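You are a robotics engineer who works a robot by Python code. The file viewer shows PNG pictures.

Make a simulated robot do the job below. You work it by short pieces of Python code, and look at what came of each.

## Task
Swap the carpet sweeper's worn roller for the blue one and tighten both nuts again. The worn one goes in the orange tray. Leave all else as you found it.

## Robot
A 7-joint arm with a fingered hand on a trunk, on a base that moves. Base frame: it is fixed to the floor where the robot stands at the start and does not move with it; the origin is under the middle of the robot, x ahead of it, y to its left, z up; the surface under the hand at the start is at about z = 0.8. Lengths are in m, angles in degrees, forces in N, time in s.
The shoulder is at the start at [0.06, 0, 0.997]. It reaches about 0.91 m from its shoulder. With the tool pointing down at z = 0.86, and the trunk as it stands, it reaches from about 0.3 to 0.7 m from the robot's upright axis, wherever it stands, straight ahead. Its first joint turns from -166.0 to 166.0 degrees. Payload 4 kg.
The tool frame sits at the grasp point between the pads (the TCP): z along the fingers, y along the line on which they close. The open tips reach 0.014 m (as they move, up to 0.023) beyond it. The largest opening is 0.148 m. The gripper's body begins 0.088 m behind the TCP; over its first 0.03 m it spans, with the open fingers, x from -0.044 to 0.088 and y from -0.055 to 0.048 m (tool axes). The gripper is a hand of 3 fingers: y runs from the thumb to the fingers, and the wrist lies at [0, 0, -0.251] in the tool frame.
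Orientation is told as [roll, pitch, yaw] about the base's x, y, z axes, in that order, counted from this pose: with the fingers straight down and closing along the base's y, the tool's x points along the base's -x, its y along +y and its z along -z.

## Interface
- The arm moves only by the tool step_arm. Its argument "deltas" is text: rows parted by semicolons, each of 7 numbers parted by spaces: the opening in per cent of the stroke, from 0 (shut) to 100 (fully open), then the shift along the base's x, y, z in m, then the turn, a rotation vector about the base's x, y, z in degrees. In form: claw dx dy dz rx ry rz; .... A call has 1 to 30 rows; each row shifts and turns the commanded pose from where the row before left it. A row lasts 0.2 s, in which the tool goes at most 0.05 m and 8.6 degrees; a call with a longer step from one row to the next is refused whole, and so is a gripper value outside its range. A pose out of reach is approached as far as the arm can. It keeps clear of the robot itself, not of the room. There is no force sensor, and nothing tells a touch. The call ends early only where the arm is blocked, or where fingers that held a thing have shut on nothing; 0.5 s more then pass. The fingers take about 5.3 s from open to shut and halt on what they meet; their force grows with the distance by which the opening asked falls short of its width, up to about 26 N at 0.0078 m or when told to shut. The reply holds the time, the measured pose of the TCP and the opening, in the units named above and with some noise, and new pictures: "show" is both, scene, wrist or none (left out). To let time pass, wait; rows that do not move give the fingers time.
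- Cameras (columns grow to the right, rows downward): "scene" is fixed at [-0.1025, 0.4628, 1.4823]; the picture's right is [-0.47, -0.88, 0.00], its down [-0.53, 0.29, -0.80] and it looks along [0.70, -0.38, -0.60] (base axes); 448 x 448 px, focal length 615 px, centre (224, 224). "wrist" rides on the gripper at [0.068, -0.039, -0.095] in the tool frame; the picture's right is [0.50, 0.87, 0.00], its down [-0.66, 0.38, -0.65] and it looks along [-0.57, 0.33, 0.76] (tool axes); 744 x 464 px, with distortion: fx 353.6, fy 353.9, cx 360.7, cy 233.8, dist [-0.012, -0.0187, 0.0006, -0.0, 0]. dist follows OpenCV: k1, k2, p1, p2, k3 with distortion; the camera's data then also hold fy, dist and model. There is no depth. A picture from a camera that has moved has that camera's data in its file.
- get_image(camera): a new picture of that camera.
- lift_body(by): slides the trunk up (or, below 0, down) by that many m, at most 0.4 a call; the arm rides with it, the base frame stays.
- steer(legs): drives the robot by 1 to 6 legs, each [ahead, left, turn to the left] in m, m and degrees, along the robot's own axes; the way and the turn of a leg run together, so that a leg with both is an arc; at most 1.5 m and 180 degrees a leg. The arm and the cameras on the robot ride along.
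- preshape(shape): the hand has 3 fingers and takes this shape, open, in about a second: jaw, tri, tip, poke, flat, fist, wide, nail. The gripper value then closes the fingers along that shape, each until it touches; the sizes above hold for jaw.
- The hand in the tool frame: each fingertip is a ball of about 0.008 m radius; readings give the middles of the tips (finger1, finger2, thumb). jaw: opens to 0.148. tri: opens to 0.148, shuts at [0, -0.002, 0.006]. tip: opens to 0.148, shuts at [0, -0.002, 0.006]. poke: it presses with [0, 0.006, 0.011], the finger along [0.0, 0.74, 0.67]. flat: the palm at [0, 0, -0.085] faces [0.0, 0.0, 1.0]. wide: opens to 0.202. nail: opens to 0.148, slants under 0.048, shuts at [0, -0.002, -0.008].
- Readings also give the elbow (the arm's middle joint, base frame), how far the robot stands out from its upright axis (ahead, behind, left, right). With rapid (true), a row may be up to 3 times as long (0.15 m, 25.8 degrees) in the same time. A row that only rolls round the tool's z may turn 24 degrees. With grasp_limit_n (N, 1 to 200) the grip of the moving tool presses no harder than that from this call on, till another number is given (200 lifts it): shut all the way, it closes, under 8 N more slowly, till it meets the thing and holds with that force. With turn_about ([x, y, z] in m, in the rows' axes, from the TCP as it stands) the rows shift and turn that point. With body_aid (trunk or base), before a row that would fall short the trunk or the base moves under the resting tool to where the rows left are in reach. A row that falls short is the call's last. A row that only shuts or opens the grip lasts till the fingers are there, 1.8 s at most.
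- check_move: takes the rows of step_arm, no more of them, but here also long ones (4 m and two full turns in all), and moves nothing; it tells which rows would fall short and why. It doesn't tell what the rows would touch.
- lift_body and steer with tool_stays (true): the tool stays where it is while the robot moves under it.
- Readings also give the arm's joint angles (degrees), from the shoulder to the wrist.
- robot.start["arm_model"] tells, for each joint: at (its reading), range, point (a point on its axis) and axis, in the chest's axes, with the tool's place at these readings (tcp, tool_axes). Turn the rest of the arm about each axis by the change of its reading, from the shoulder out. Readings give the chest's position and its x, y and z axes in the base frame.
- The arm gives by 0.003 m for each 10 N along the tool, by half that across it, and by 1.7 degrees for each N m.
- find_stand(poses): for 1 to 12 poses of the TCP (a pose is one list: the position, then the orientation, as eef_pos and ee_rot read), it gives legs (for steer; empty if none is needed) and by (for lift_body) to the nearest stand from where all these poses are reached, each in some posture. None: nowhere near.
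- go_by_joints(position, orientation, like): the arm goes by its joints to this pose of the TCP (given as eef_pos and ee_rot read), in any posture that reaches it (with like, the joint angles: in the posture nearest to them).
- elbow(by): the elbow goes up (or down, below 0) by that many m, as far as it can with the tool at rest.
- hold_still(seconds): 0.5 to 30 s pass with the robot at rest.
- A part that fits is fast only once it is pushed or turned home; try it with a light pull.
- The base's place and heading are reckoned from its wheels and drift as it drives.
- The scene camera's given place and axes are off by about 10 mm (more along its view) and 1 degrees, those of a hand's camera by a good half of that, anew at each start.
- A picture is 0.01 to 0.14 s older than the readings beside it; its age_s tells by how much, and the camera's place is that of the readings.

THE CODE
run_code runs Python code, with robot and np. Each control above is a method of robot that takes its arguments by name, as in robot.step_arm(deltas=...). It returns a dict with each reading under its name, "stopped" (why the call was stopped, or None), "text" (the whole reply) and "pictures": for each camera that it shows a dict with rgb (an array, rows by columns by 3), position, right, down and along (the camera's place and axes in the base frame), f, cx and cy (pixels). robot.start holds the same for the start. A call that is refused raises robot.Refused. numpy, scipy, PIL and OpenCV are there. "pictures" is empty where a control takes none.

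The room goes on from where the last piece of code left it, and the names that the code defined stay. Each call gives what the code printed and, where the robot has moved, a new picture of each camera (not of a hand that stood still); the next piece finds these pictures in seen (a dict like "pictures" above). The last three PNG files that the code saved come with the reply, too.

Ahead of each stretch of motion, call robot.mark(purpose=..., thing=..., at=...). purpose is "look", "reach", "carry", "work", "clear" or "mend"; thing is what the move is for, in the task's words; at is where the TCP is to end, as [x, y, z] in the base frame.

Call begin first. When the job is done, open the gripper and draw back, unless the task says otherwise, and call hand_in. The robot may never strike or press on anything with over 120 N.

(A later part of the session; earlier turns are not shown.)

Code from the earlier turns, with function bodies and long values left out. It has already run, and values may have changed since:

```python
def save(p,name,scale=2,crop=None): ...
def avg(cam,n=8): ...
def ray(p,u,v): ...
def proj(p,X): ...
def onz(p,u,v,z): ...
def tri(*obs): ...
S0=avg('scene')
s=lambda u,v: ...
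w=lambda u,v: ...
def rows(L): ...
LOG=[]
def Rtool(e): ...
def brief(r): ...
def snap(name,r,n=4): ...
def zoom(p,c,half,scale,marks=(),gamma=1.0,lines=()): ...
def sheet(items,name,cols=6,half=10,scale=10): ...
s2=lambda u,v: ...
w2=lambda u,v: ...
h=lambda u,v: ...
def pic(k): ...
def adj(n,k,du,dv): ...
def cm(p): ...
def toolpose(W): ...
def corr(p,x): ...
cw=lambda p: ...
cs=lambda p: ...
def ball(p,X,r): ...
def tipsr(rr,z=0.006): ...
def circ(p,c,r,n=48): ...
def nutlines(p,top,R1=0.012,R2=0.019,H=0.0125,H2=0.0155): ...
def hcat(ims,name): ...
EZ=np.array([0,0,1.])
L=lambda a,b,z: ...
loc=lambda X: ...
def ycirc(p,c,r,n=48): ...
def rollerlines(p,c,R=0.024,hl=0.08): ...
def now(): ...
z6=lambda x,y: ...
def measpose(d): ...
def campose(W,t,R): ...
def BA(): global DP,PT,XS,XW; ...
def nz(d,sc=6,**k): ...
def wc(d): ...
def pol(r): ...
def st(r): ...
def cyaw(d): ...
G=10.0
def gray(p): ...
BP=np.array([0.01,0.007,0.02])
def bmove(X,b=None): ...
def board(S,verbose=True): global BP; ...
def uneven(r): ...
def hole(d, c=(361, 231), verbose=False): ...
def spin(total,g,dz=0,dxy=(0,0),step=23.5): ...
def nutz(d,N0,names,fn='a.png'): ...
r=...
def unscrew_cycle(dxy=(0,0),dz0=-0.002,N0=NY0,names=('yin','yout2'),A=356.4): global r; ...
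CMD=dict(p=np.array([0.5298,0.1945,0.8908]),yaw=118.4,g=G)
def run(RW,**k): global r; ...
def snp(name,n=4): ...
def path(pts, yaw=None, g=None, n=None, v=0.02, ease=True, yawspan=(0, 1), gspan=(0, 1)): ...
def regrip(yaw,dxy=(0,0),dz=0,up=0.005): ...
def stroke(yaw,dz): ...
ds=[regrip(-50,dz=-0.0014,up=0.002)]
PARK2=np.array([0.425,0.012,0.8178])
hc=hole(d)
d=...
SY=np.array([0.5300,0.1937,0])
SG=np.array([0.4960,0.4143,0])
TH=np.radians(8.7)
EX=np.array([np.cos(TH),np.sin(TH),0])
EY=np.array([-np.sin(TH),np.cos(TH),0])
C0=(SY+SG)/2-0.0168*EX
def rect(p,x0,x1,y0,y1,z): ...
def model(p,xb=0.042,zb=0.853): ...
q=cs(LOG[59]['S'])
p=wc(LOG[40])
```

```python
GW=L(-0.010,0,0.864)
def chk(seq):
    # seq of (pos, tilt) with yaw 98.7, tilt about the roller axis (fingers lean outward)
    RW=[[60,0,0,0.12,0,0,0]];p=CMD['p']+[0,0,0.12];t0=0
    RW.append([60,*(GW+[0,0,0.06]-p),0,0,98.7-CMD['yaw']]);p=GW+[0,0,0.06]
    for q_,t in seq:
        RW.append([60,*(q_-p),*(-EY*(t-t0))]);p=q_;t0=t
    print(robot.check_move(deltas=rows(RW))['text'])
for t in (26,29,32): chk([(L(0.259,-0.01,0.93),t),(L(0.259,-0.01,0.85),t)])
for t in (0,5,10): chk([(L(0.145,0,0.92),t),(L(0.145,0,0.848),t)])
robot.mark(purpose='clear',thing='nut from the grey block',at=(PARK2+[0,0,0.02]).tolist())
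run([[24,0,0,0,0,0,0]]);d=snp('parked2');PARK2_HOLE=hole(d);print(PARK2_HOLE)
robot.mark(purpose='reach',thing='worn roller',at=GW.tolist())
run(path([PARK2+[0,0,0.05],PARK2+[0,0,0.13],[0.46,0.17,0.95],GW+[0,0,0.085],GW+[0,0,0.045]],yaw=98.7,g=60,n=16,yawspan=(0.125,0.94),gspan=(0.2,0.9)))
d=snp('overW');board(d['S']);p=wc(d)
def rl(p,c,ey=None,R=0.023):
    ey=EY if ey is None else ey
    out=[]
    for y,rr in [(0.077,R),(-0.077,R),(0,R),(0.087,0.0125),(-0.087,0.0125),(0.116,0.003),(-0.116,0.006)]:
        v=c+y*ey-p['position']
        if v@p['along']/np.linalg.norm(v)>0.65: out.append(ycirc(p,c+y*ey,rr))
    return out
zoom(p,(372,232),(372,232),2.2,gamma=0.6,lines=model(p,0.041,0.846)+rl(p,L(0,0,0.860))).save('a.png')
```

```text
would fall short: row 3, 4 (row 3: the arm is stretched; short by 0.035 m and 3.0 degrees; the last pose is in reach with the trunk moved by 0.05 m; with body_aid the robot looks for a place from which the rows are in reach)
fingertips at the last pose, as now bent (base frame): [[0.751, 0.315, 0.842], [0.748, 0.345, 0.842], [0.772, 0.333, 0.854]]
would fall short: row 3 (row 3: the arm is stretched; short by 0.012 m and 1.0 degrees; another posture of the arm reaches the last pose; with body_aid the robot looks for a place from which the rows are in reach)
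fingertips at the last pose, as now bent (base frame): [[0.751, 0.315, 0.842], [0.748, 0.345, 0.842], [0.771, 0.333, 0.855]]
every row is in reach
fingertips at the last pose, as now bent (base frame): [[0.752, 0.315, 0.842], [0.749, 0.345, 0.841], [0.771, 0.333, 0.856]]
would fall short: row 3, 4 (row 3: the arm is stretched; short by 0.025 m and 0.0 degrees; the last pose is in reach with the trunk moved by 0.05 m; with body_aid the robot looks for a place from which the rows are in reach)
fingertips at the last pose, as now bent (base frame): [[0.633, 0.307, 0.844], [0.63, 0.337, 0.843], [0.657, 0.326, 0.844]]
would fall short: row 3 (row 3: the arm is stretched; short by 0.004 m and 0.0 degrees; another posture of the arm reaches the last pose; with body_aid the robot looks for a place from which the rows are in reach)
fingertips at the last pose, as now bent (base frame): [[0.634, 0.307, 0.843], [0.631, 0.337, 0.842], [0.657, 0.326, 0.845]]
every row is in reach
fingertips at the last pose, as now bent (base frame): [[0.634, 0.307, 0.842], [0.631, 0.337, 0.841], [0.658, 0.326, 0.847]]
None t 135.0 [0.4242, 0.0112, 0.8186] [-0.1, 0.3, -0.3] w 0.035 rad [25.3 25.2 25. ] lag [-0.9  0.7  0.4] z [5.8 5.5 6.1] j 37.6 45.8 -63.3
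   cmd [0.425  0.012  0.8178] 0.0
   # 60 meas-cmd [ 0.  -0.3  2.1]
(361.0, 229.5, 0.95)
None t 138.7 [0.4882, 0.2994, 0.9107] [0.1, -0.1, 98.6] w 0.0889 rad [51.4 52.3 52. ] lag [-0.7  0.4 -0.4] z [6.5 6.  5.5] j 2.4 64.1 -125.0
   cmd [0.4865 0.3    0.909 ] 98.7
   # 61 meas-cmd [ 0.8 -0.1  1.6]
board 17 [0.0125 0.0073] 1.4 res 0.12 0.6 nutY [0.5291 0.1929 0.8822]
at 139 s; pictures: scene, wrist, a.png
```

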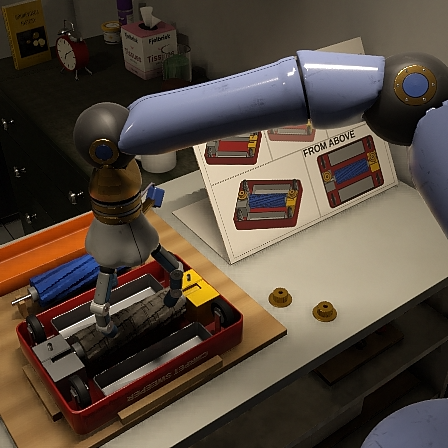

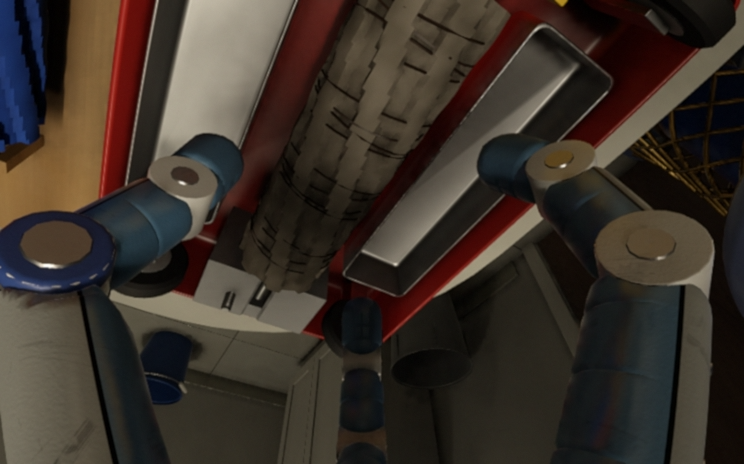

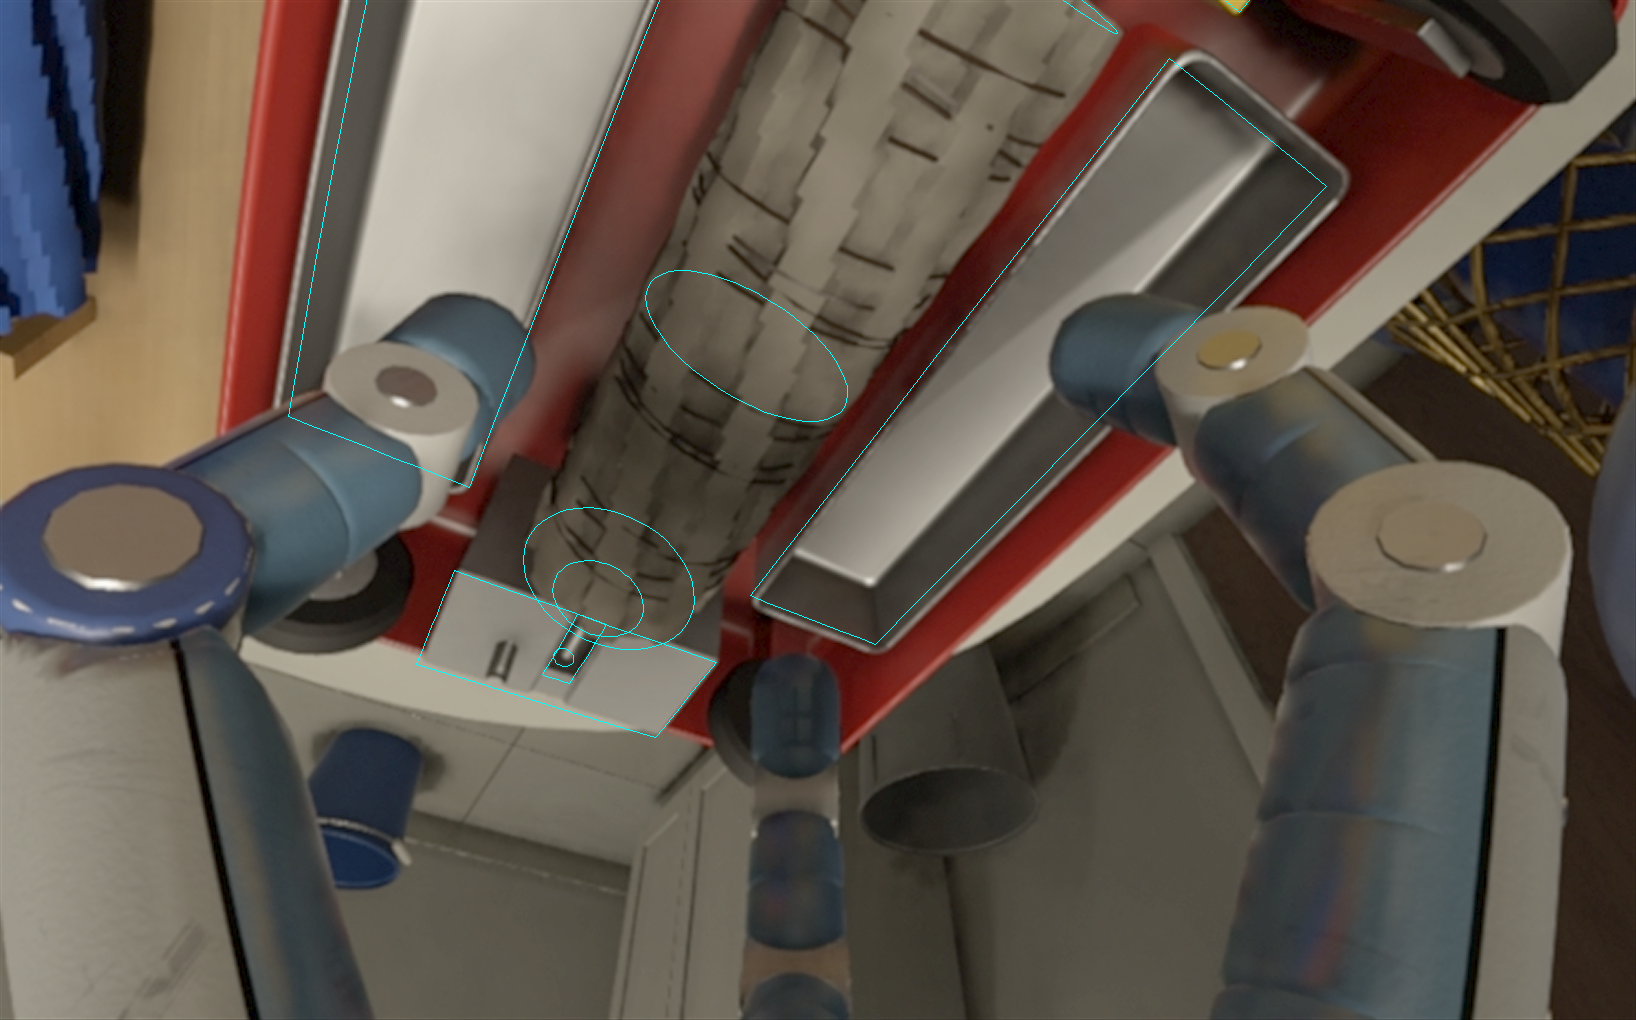

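```python
run(path([GW+[-0.0005,0,-0.002]],n=4))
d0=snp('atW')
run([[0,0,0,0,0,0,0],[0,0,0,0,0,0,0],[0,0,0,0,0,0,0]],grasp_limit_n=8)
d=snp('gripW');board(d['S']);print(r['fingertips'])
p=wc(d)
zoom(p,(372,232),(372,232),2,gamma=0.6,lines=model(p,0.041,0.846)+rl(p,L(0,0,0.860))).save('a.png')
zoom(d['S'],(125,315),(100,70),7,gamma=0.6).save('b.png')
```

```text
None t 139.9 [0.4857, 0.2998, 0.8627] [0.1, -0.1, 98.5] w 0.0889 rad [51.4 52.3 52. ] lag [-0.7  0.4 -0.4] z [6.5 6.  5.5] j 1.9 61.3 -122.8
   cmd [0.486 0.3   0.862] 98.7
   # 62 meas-cmd [0.2 0.8 1. ]
None t 145.8 [0.4829, 0.3013, 0.8636] [0.2, -0.4, 98.7] w 0.0496 rad [35.9 19.6 43.9] lag [-0.  -6.  -0.4] z [5.2 9.6 5.5] j 1.9 61.4 -122.8
   cmd [0.486 0.3   0.862] 98.7
   # 63 meas-cmd [-3.2  2.3  1.5]
board 15 [0.0124 0.007 ] 1.34 res 0.12 0.64 nutY [0.529  0.1927 0.8822]
[[0.0311, 0.0179, 0.0052], [-0.014, 0.015, 0.0096], [-0.0004, -0.0439, 0.0055]]
at 146 s; pictures: scene, wrist, a.png, b.png
```

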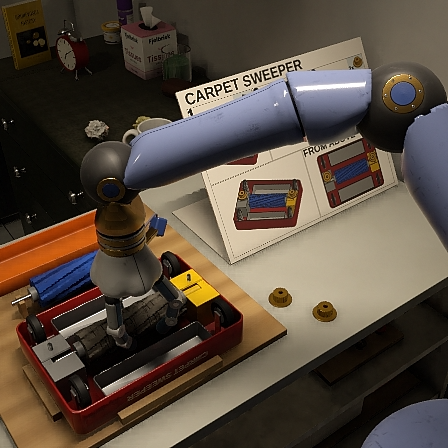

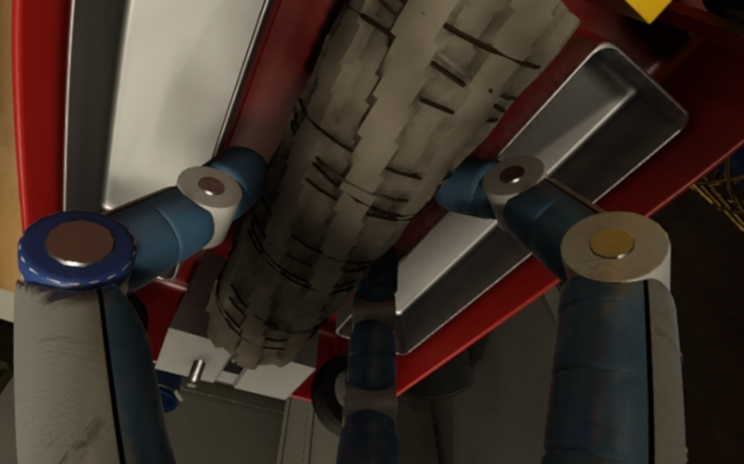

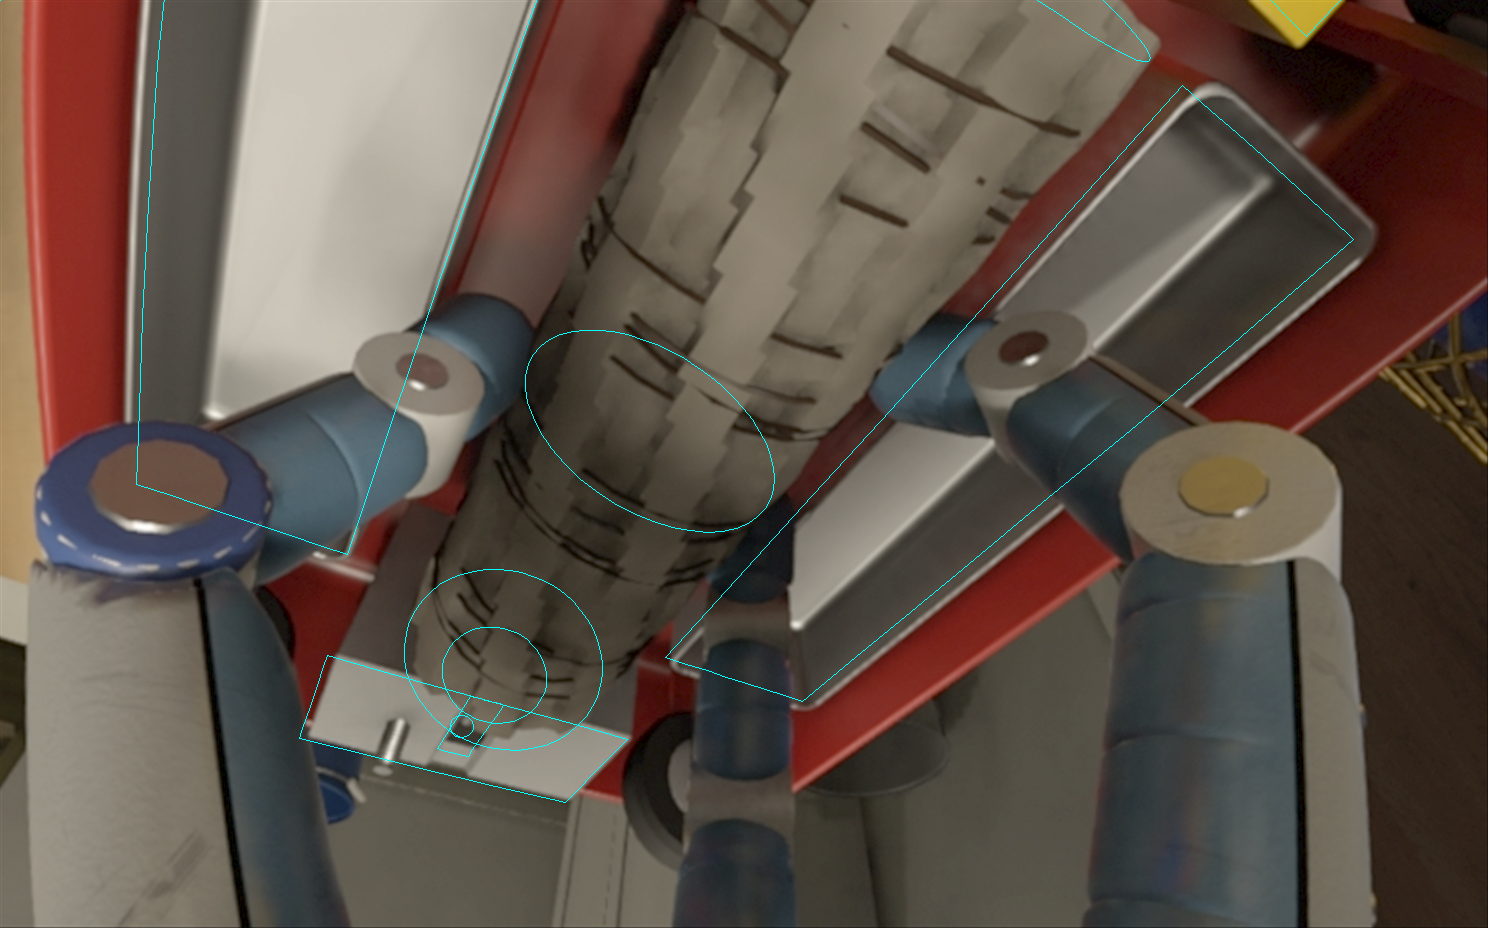

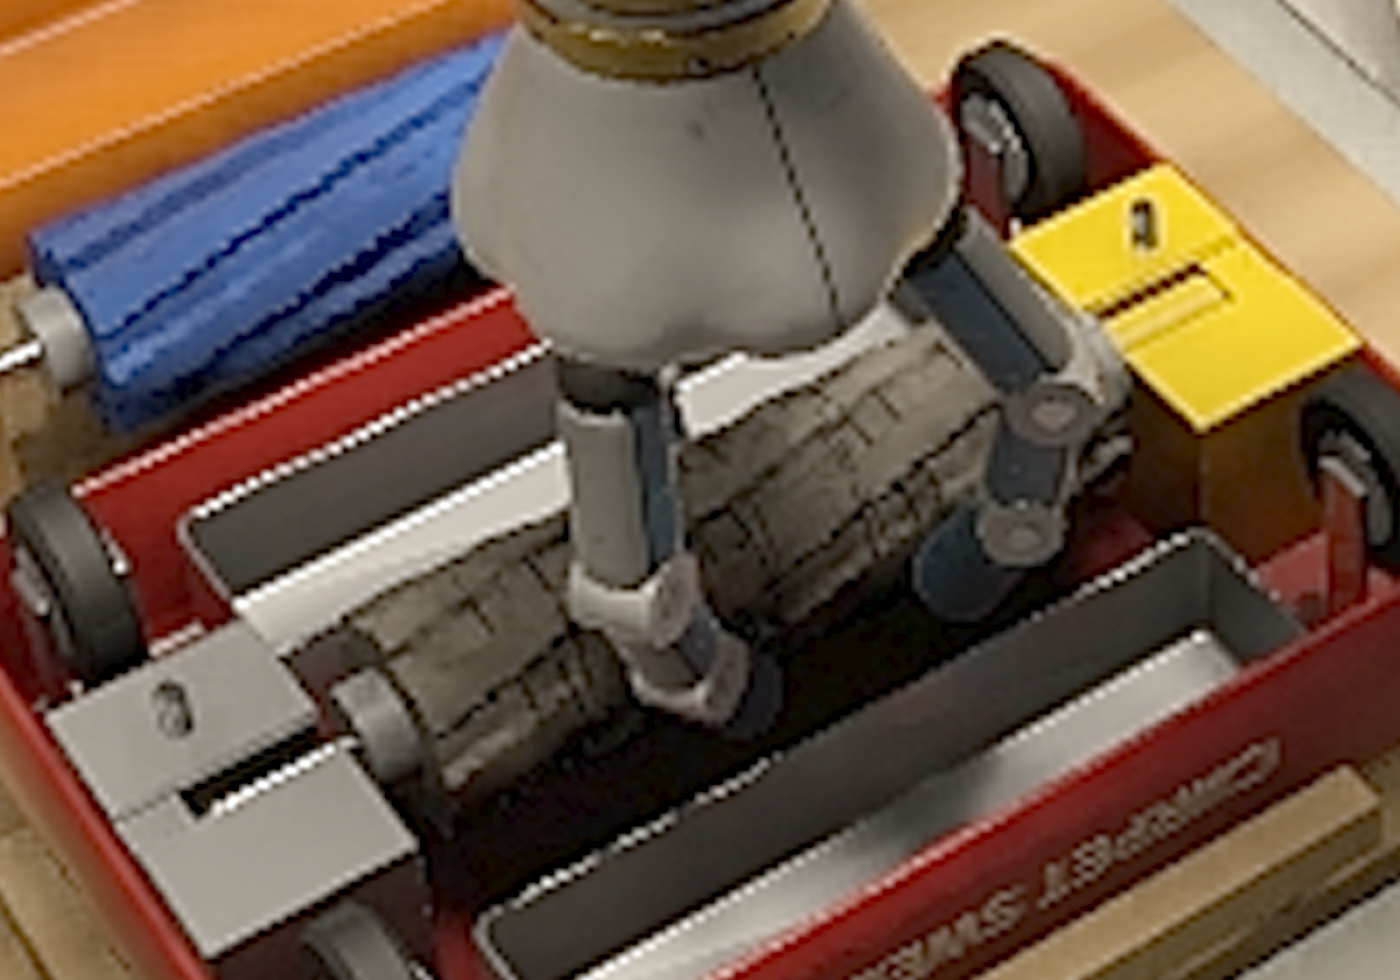

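```python
robot.mark(purpose='carry',thing='worn roller',at=L(0.26,-0.005,0.85).tolist())
run([[0,-0.0015,0.0008,0.003,0,0,0],[0,-0.0015,0.0007,0.004,0,0,0],[0,0,0,0.005,0,0,0],[0,0,0,0.005,0,0,0]]);print(r['fingertips'])
d=snp('liftW');board(d['S'])
zoom(d['S'],(125,315),(100,70),7,gamma=0.6).save('b.png')
```

```text
None t 146.9 [0.4838, 0.3014, 0.8806] [0.2, -0.2, 98.3] w 0.0487 rad [28.1 11.8 45.6] lag [-0.7 -7.  -0.4] z [4.3 7.6 5.9] j 2.0 62.2 -123.2
   cmd [0.483  0.3015 0.879 ] 98.7
[[0.0247, 0.0135, 0.0043], [-0.0067, 0.012, 0.0076], [-0.0004, -0.0456, 0.0059]]
   # 64 meas-cmd [0.4 0.4 1.6]
board 15 [0.0125 0.007 ] 1.37 res 0.12 0.74 nutY [0.5291 0.1927 0.8822]
at 147 s; pictures: scene, wrist, b.png
```

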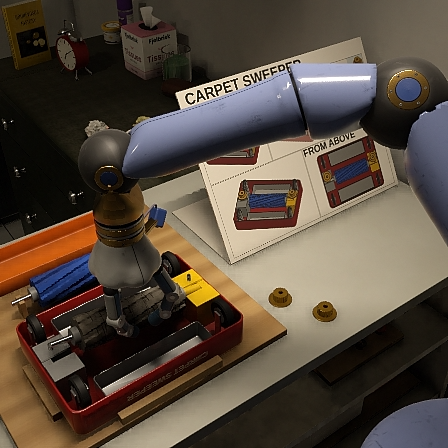

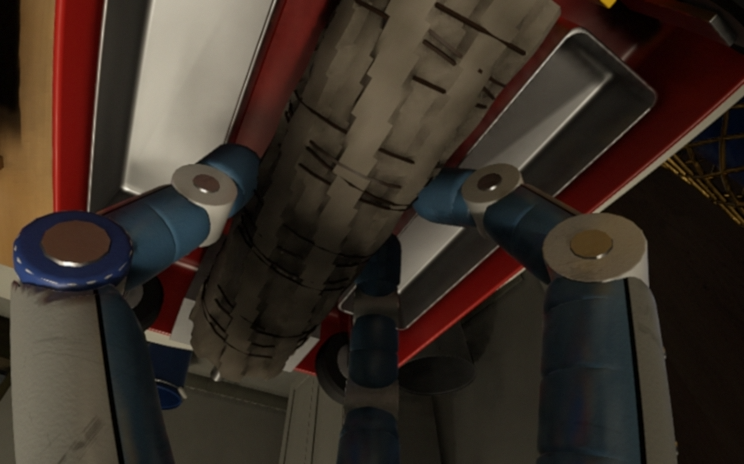

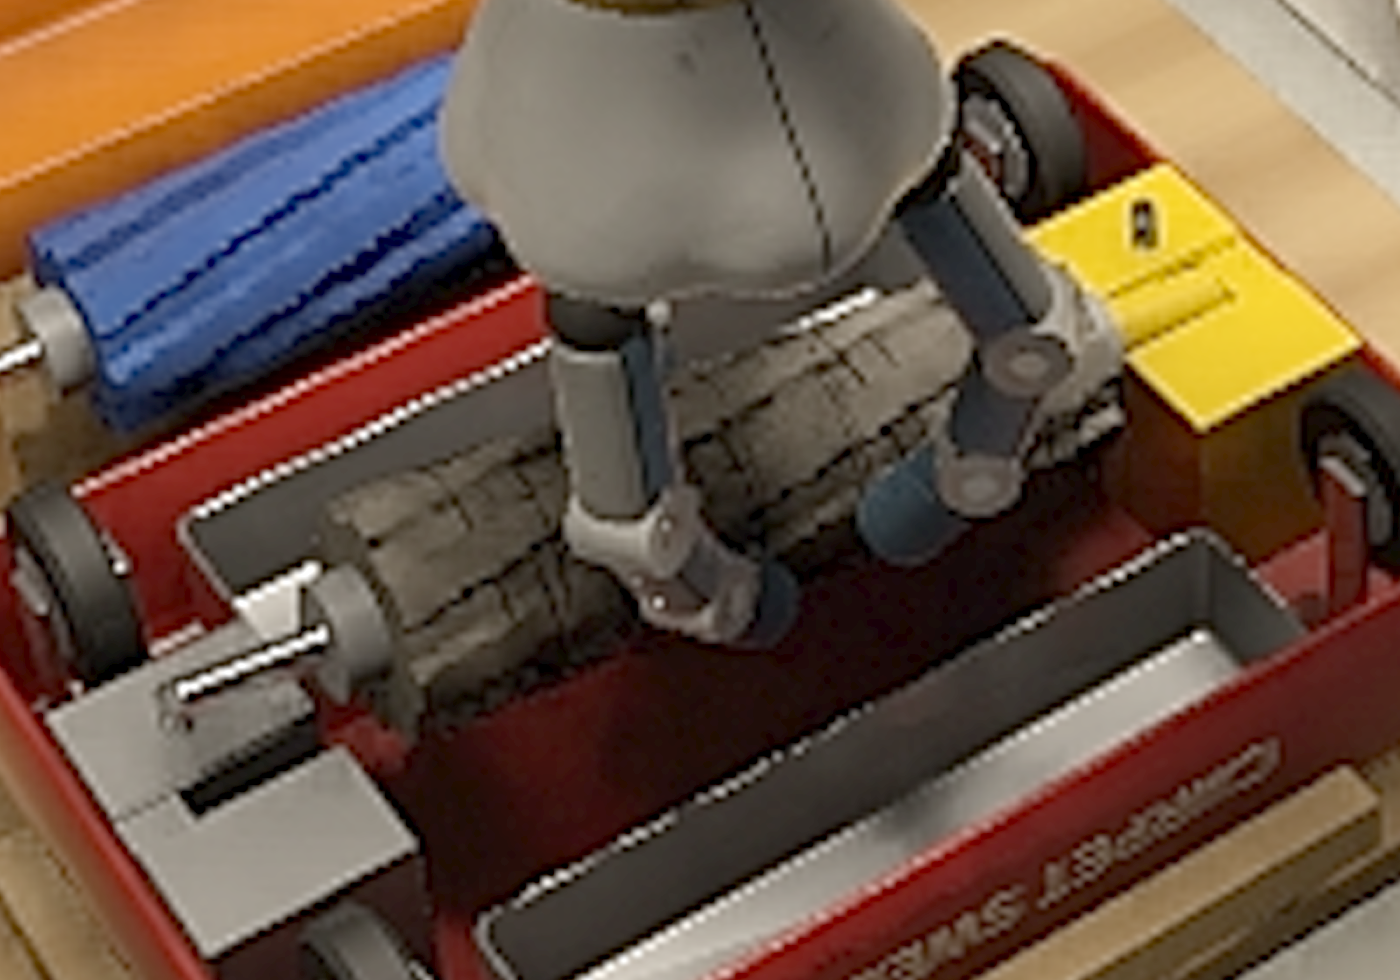

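```python
r=robot.hold_still(seconds=1.0);st(r);print(r['fingertips'])
d=snp('liftW2')
hcat([zoom(x['W'],(372,232),(230,232),1.8,gamma=0.6) for x in LOG[-2:]],'a.png')
```

```text
None t 147.9 [0.4835, 0.3017, 0.8801] [0.1, -0.3, 98.3] w 0.0497 rad [29.4 11.8 45.6] lag [-1.  -7.  -0.4] z [4.2 7.6 5.9] j 2.0 62.1 -123.1
[[0.026, 0.0138, 0.0042], [-0.0067, 0.012, 0.0076], [-0.0004, -0.0456, 0.0059]]
   # 65 meas-cmd [0.2 0.4 1.6]
at 148 s; pictures: scene, wrist, a.png
```

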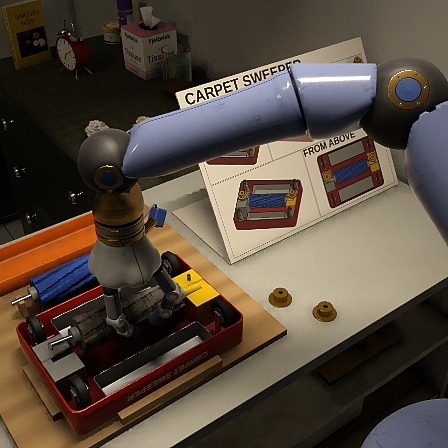

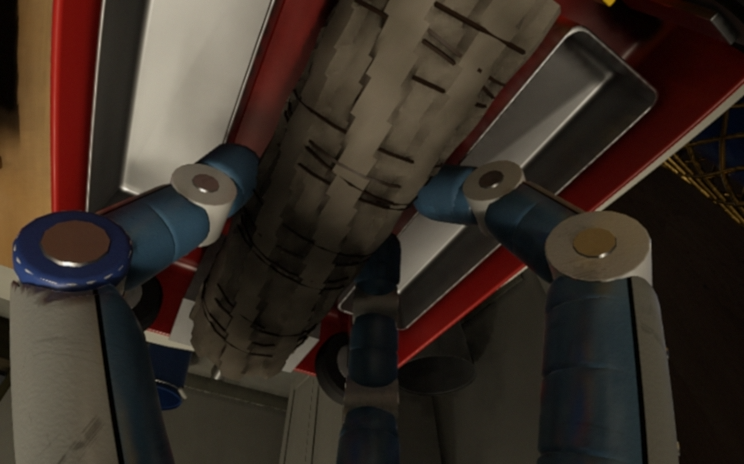

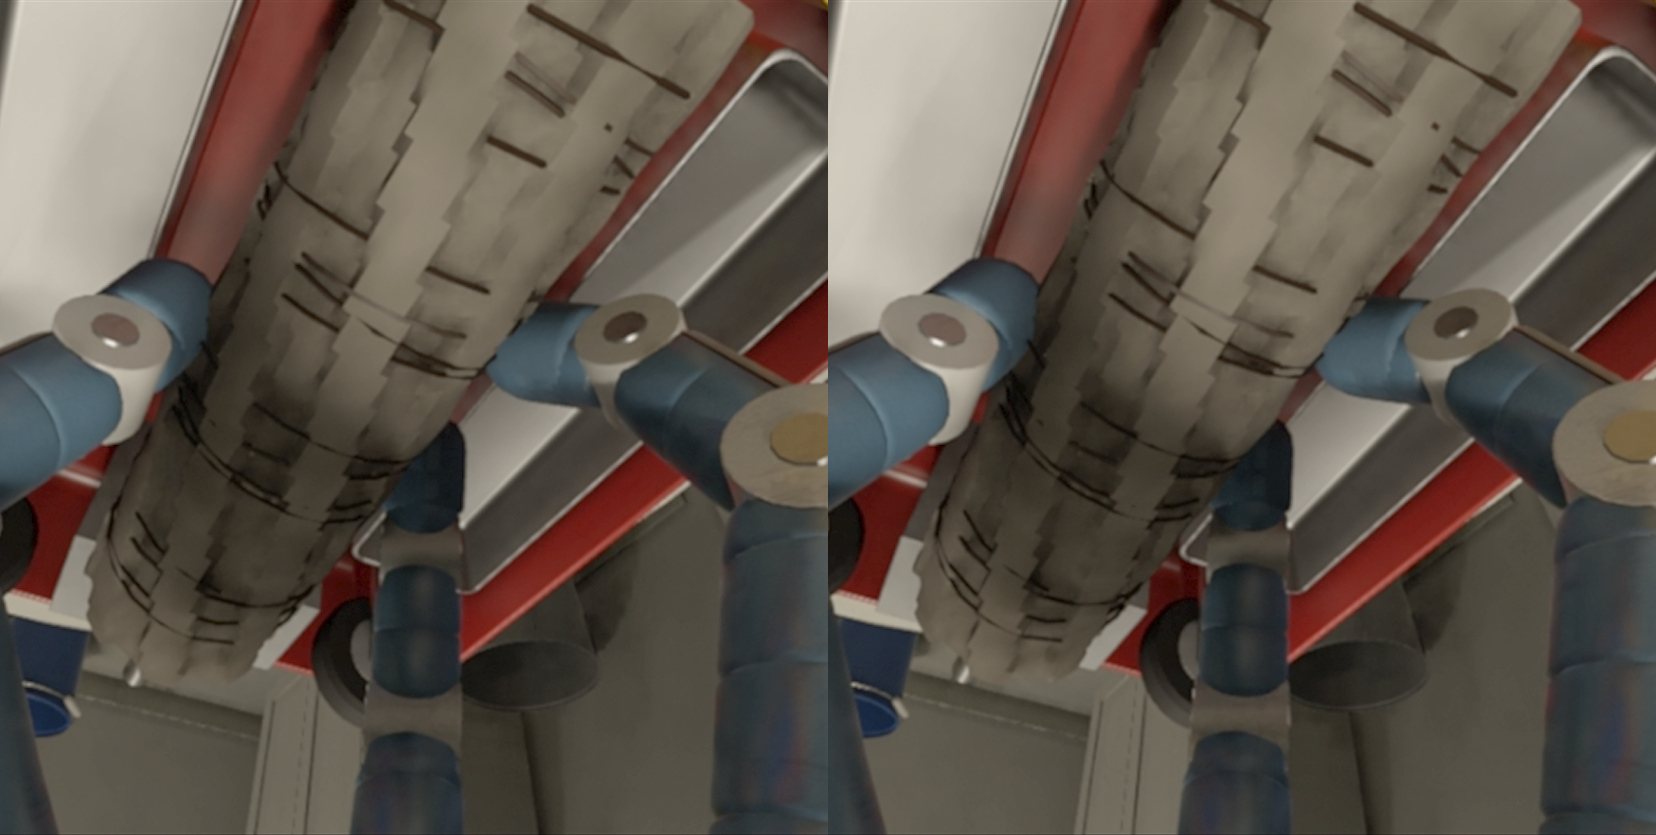

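```python
CMD['tilt']=0.
def addtilt(RW,t1,span=(0,1)):
    n=len(RW);T=(t1-CMD['tilt'])*np.clip((np.linspace(0,1,n+1)-span[0])/(span[1]-span[0]),0,1)
    return [[*row[:4],*(-EY*(T[i+1]-T[i]))] for i,row in enumerate(RW)]
def runt(RW,**k):
    run(RW,**k);CMD['tilt']+=-(np.array(RW,float)[:,4:7]@EY).sum()
RW=addtilt(path([L(-0.013,0.002,0.925),L(0.06,0,0.925),L(0.17,-0.006,0.92),L(0.247,-0.008,0.91),L(0.250,-0.008,0.868)],n=20),30,(0.2,0.85))
c=robot.check_move(deltas=rows(RW+[[0,0,0,-0.022,*(EY*2)]]))['text'];print(c)
if c.startswith('every'):
    runt(RW);print(r['fingertips'])
    d=snp('overTray');board(d['S'])
    t,R=measpose(d);ax=t+R@np.array([0.002,-0.0165,0.0035]);print(loc(ax))
    def traylines(p): return [rect(p,0.2195,0.2985,-0.139,0.139,0.84)]
    p=wc(d);zoom(p,(372,232),(372,232),2,gamma=0.6,lines=traylines(p)+rl(p,ax)).save('a.png')
    q=cs(d['S']);zoom(q,(85,240),(85,75),8,gamma=0.6,lines=traylines(q)+rl(q,ax)).save('b.png')
```

```text
every row is in reach
fingertips at the last pose, as now bent (base frame): [[0.738, 0.304, 0.837], [0.737, 0.337, 0.834], [0.787, 0.337, 0.863]]
None t 152.3 [0.7451, 0.3309, 0.869] [-29.9, -0.2, 98.6] w 0.0498 rad [29.2 10.7 46.2] lag [-2.6 -6.6  0. ] z [4.  8.6 5.6] j -15.0 48.9 -140.3
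   cmd [0.7447 0.3314 0.868 ] 98.7
[[0.0266, 0.0124, 0.004], [-0.006, 0.0111, 0.0086], [0.0, -0.0462, 0.0056]]
   # 66 meas-cmd [-0.1 -0.3  1.1]
board 15 [0.0127 0.0071] 1.41 res 0.14 0.74 nutY [0.5293 0.1927 0.8822]
[ 0.2659 -0.0104  0.8742]
at 152 s; pictures: scene, wrist, a.png, b.png
```

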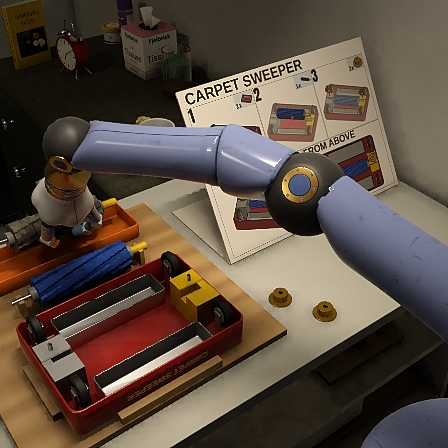

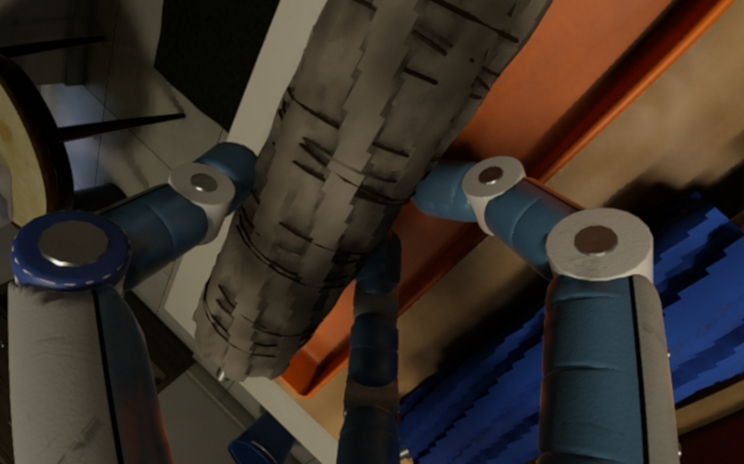

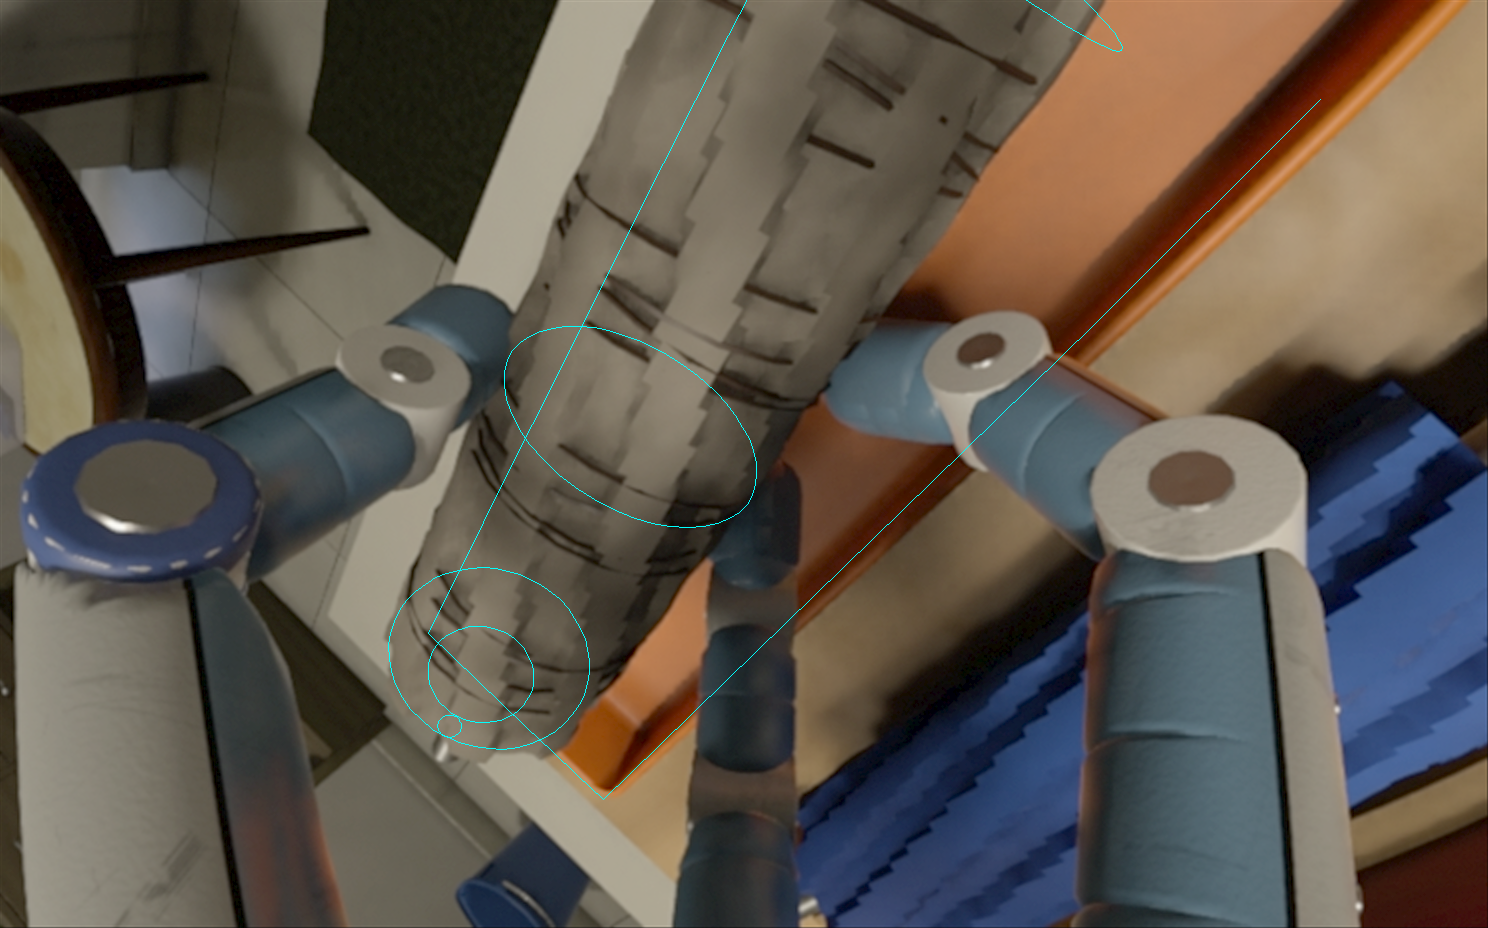

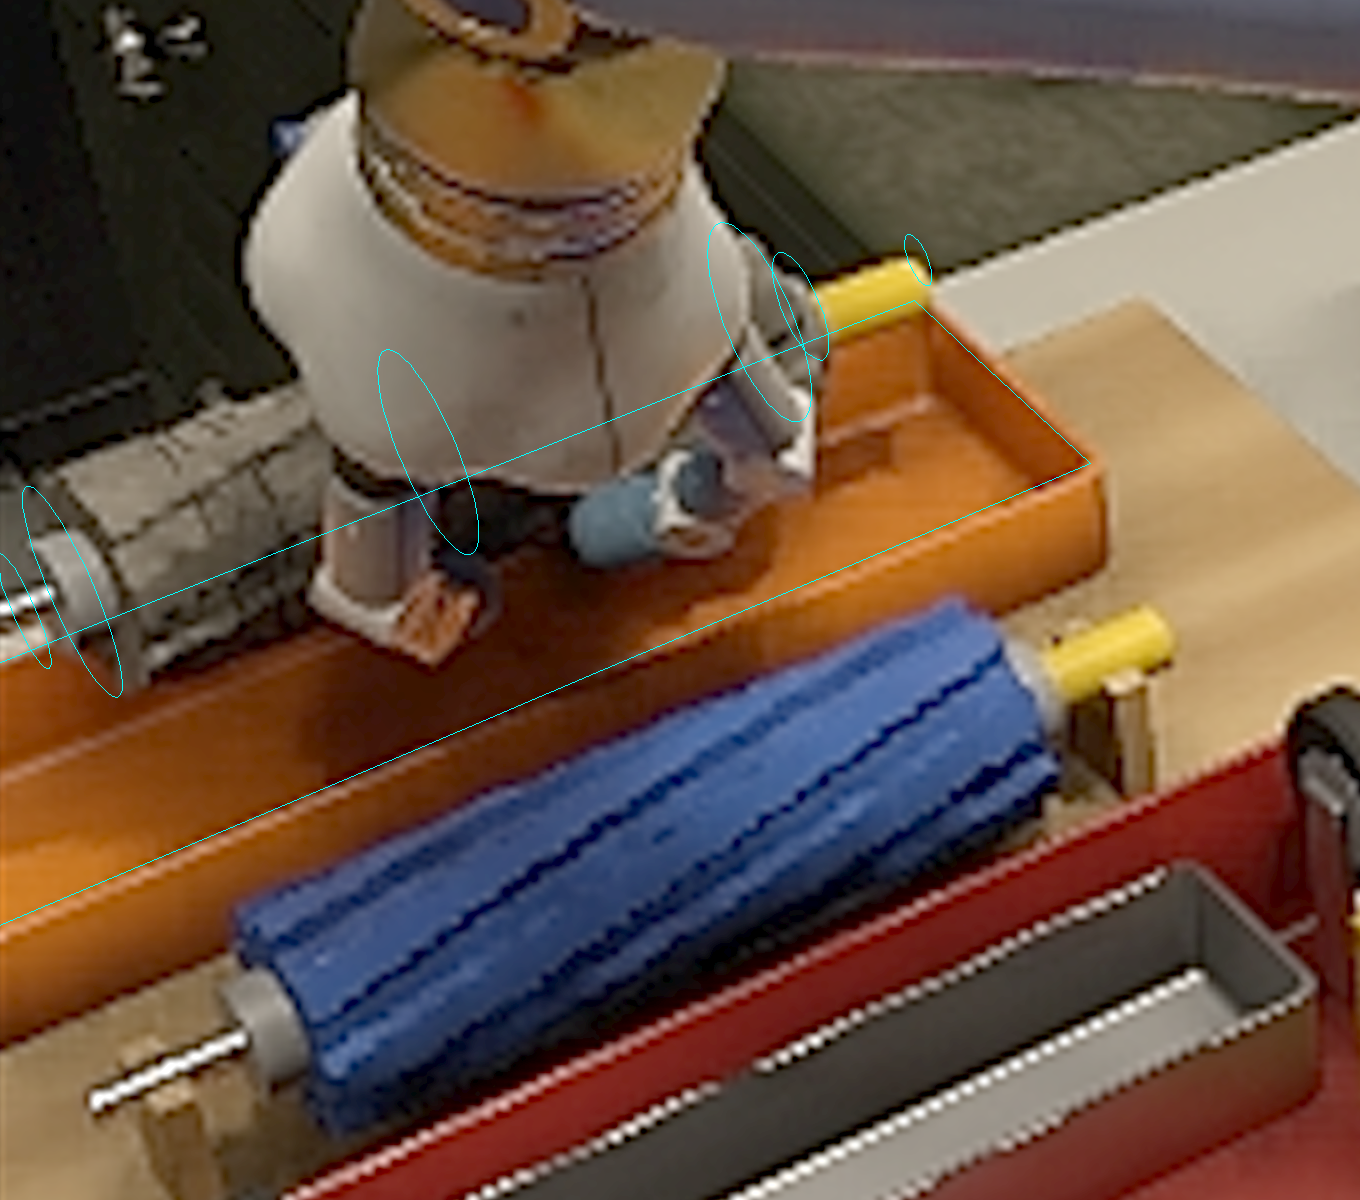

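```python
RW=addtilt(path([L(0.253,-0.006,0.8465)],n=4),27.5)
c=robot.check_move(deltas=rows(RW+[[0,*(0.002*EX+0.006*EZ),0,0,0]]))['text'];print(c)
if c.startswith('every'):
    runt(RW);print(r['fingertips']);d=snp('inTray');board(d['S'])
    zoom(d['S'],(85,240),(85,75),6,gamma=0.6).save('a.png')
    robot.mark(purpose='clear',thing='worn roller',at=(CMD['p']+[0,0,0.01]).tolist())
    runt([[38,0,0,0,0,0,0],[42,0,0,0,0,0,0],[45,0,0,0.001,0,0,0],[48,*(0.0007*EX+0.0015*EZ),0,0,0],[51,*(0.0007*EX+0.0015*EZ),0,0,0],[54,*(0.0006*EX+0.002*EZ),0,0,0],[54,0,0,0.001,0,0,0]]);print(r['fingertips'])
    d=snp('relTray');board(d['S'])
    zoom(d['S'],(85,240),(85,75),6,gamma=0.6).save('b.png')
```

```text
every row is in reach
fingertips at the last pose, as now bent (base frame): [[0.745, 0.306, 0.844], [0.743, 0.339, 0.841], [0.793, 0.34, 0.869]]
None t 153.5 [0.7477, 0.3345, 0.8477] [-27.7, -0.1, 98.3] w 0.0498 rad [29.2 10.7 46.2] lag [-2.6 -6.6  0. ] z [4.  8.6 5.6] j -18.7 49.1 -144.8
   cmd [0.7474 0.3338 0.8465] 98.7
[[0.0266, 0.0124, 0.004], [-0.006, 0.0111, 0.0086], [0.0, -0.0462, 0.0056]]
   # 67 meas-cmd [0.  1.5 1.3]
board 14 [0.0122 0.007 ] 1.31 res 0.15 0.77 nutY [0.5288 0.1926 0.8822]
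None t 155.9 [0.7499, 0.3332, 0.8538] [-27.8, -0.1, 98.3] w 0.0805 rad [47.8 48.  48.5] lag [ 0.7 -0.3  0.5] z [5.2 5.6 5.4] j -19.8 49.3 -146.9
   cmd [0.7494 0.3341 0.8535] 98.7
[[0.041, 0.0245, 0.0052], [-0.0414, 0.0243, 0.0056], [0.0005, -0.0485, 0.0054]]
   # 68 meas-cmd [ 1.  -0.9  1.1]
board 14 [0.0123 0.007 ] 1.32 res 0.13 0.76 nutY [0.5289 0.1926 0.8822]
at 156 s; pictures: scene, wrist, a.png, b.png
```

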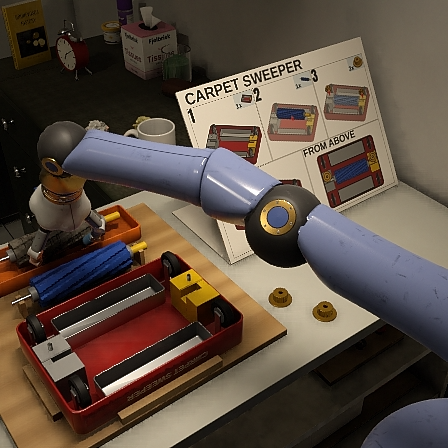

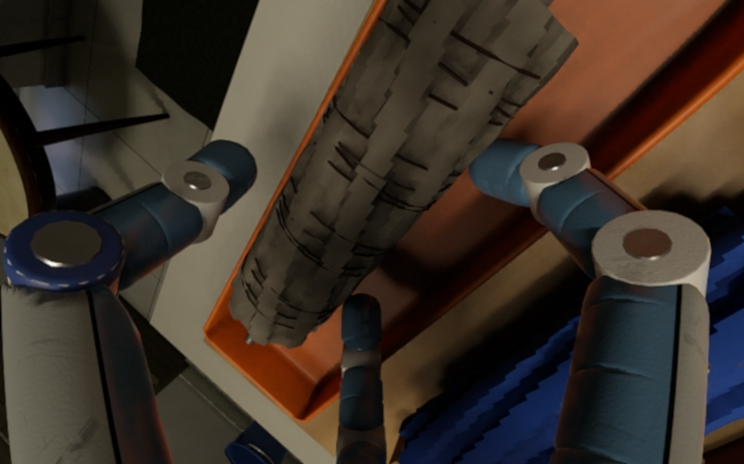

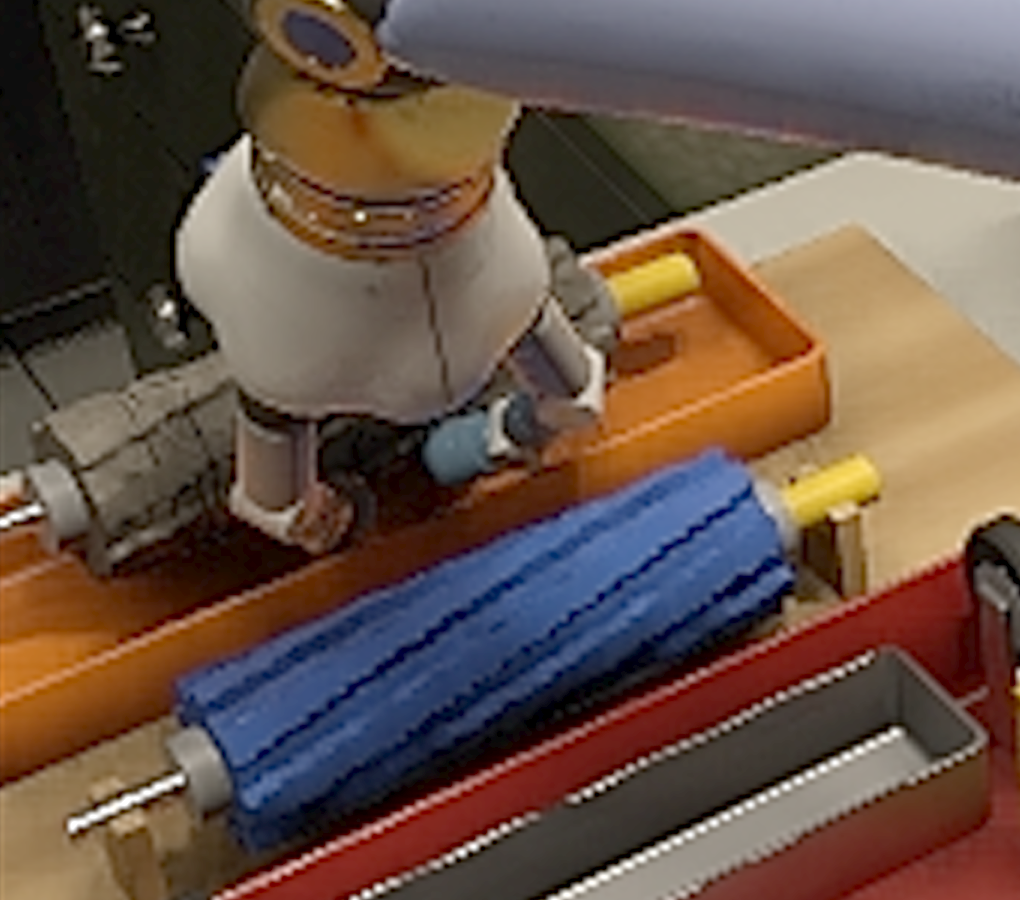

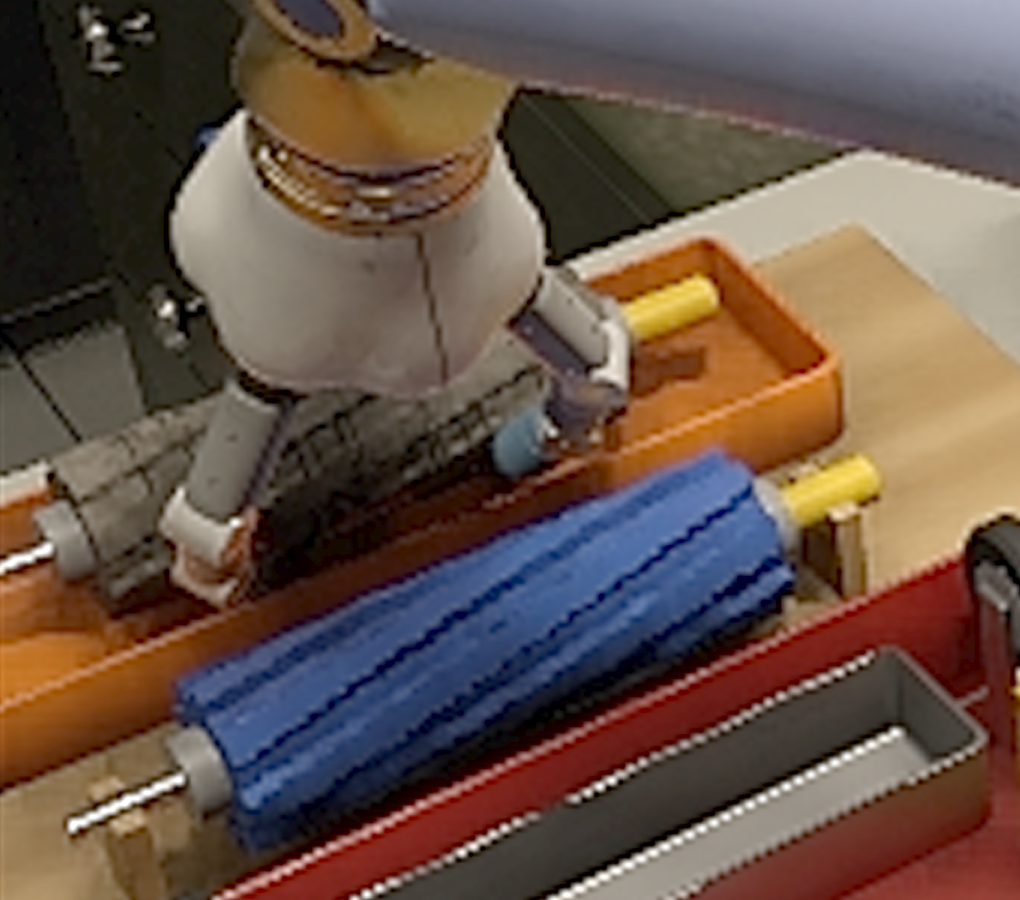

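```python
def tcp_for(ax,tilt,oy=-0.012,oz=0.003):
    t=np.radians(tilt);ty=-np.cos(t)*EX-np.sin(t)*EZ;tz=np.sin(t)*EX-np.cos(t)*EZ
    return ax-oy*ty-oz*tz,tz
GB,tz=tcp_for(L(0.156,-0.003,0.845),8)
robot.mark(purpose='reach',thing='blue roller',at=GB.tolist())
RW=addtilt(path([L(0.247,-0.006,0.897),L(0.215,-0.005,0.91),GB-0.062*tz,GB-0.045*tz],g=57,n=12,gspan=(0.4,0.9)),8,(0.3,0.9))
c=robot.check_move(deltas=rows(RW+[[57,*(0.045*tz),0,0,0]]))['text'];print(c)
if c.startswith('every'):
    runt(RW);d=snp('overB');board(d['S'])
    p=wc(d);zoom(p,(372,232),(372,232),2.2,gamma=0.6,lines=model(p,0.041,0.846)[:-1]+rl(p,L(0.156,0,0.845),R=0.024)).save('a.png')
    q=cs(d['S']);zoom(q,(85,260),(85,75),8,gamma=0.6,lines=rl(q,L(0.156,0,0.845),R=0.024)).save('b.png')
```

```text
every row is in reach
fingertips at the last pose, as now bent (base frame): [[0.622, 0.275, 0.837], [0.61, 0.358, 0.838], [0.687, 0.327, 0.848]]
None t 158.6 [0.6323, 0.3185, 0.8931] [-8.2, 0.1, 98.6] w 0.0836 rad [49.8 49.3 49.4] lag [-0.1  0.5  0.7] z [4.7 5.8 6.5] j -11.8 56.2 -140.8
   cmd [0.6327 0.3193 0.8908] 98.7
   # 69 meas-cmd [-0.5 -0.5  2.6]
board 13 [0.0124 0.0069] 1.33 res 0.15 0.81 nutY [0.529  0.1925 0.8822]
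at 159 s; pictures: scene, wrist, a.png, b.png
```

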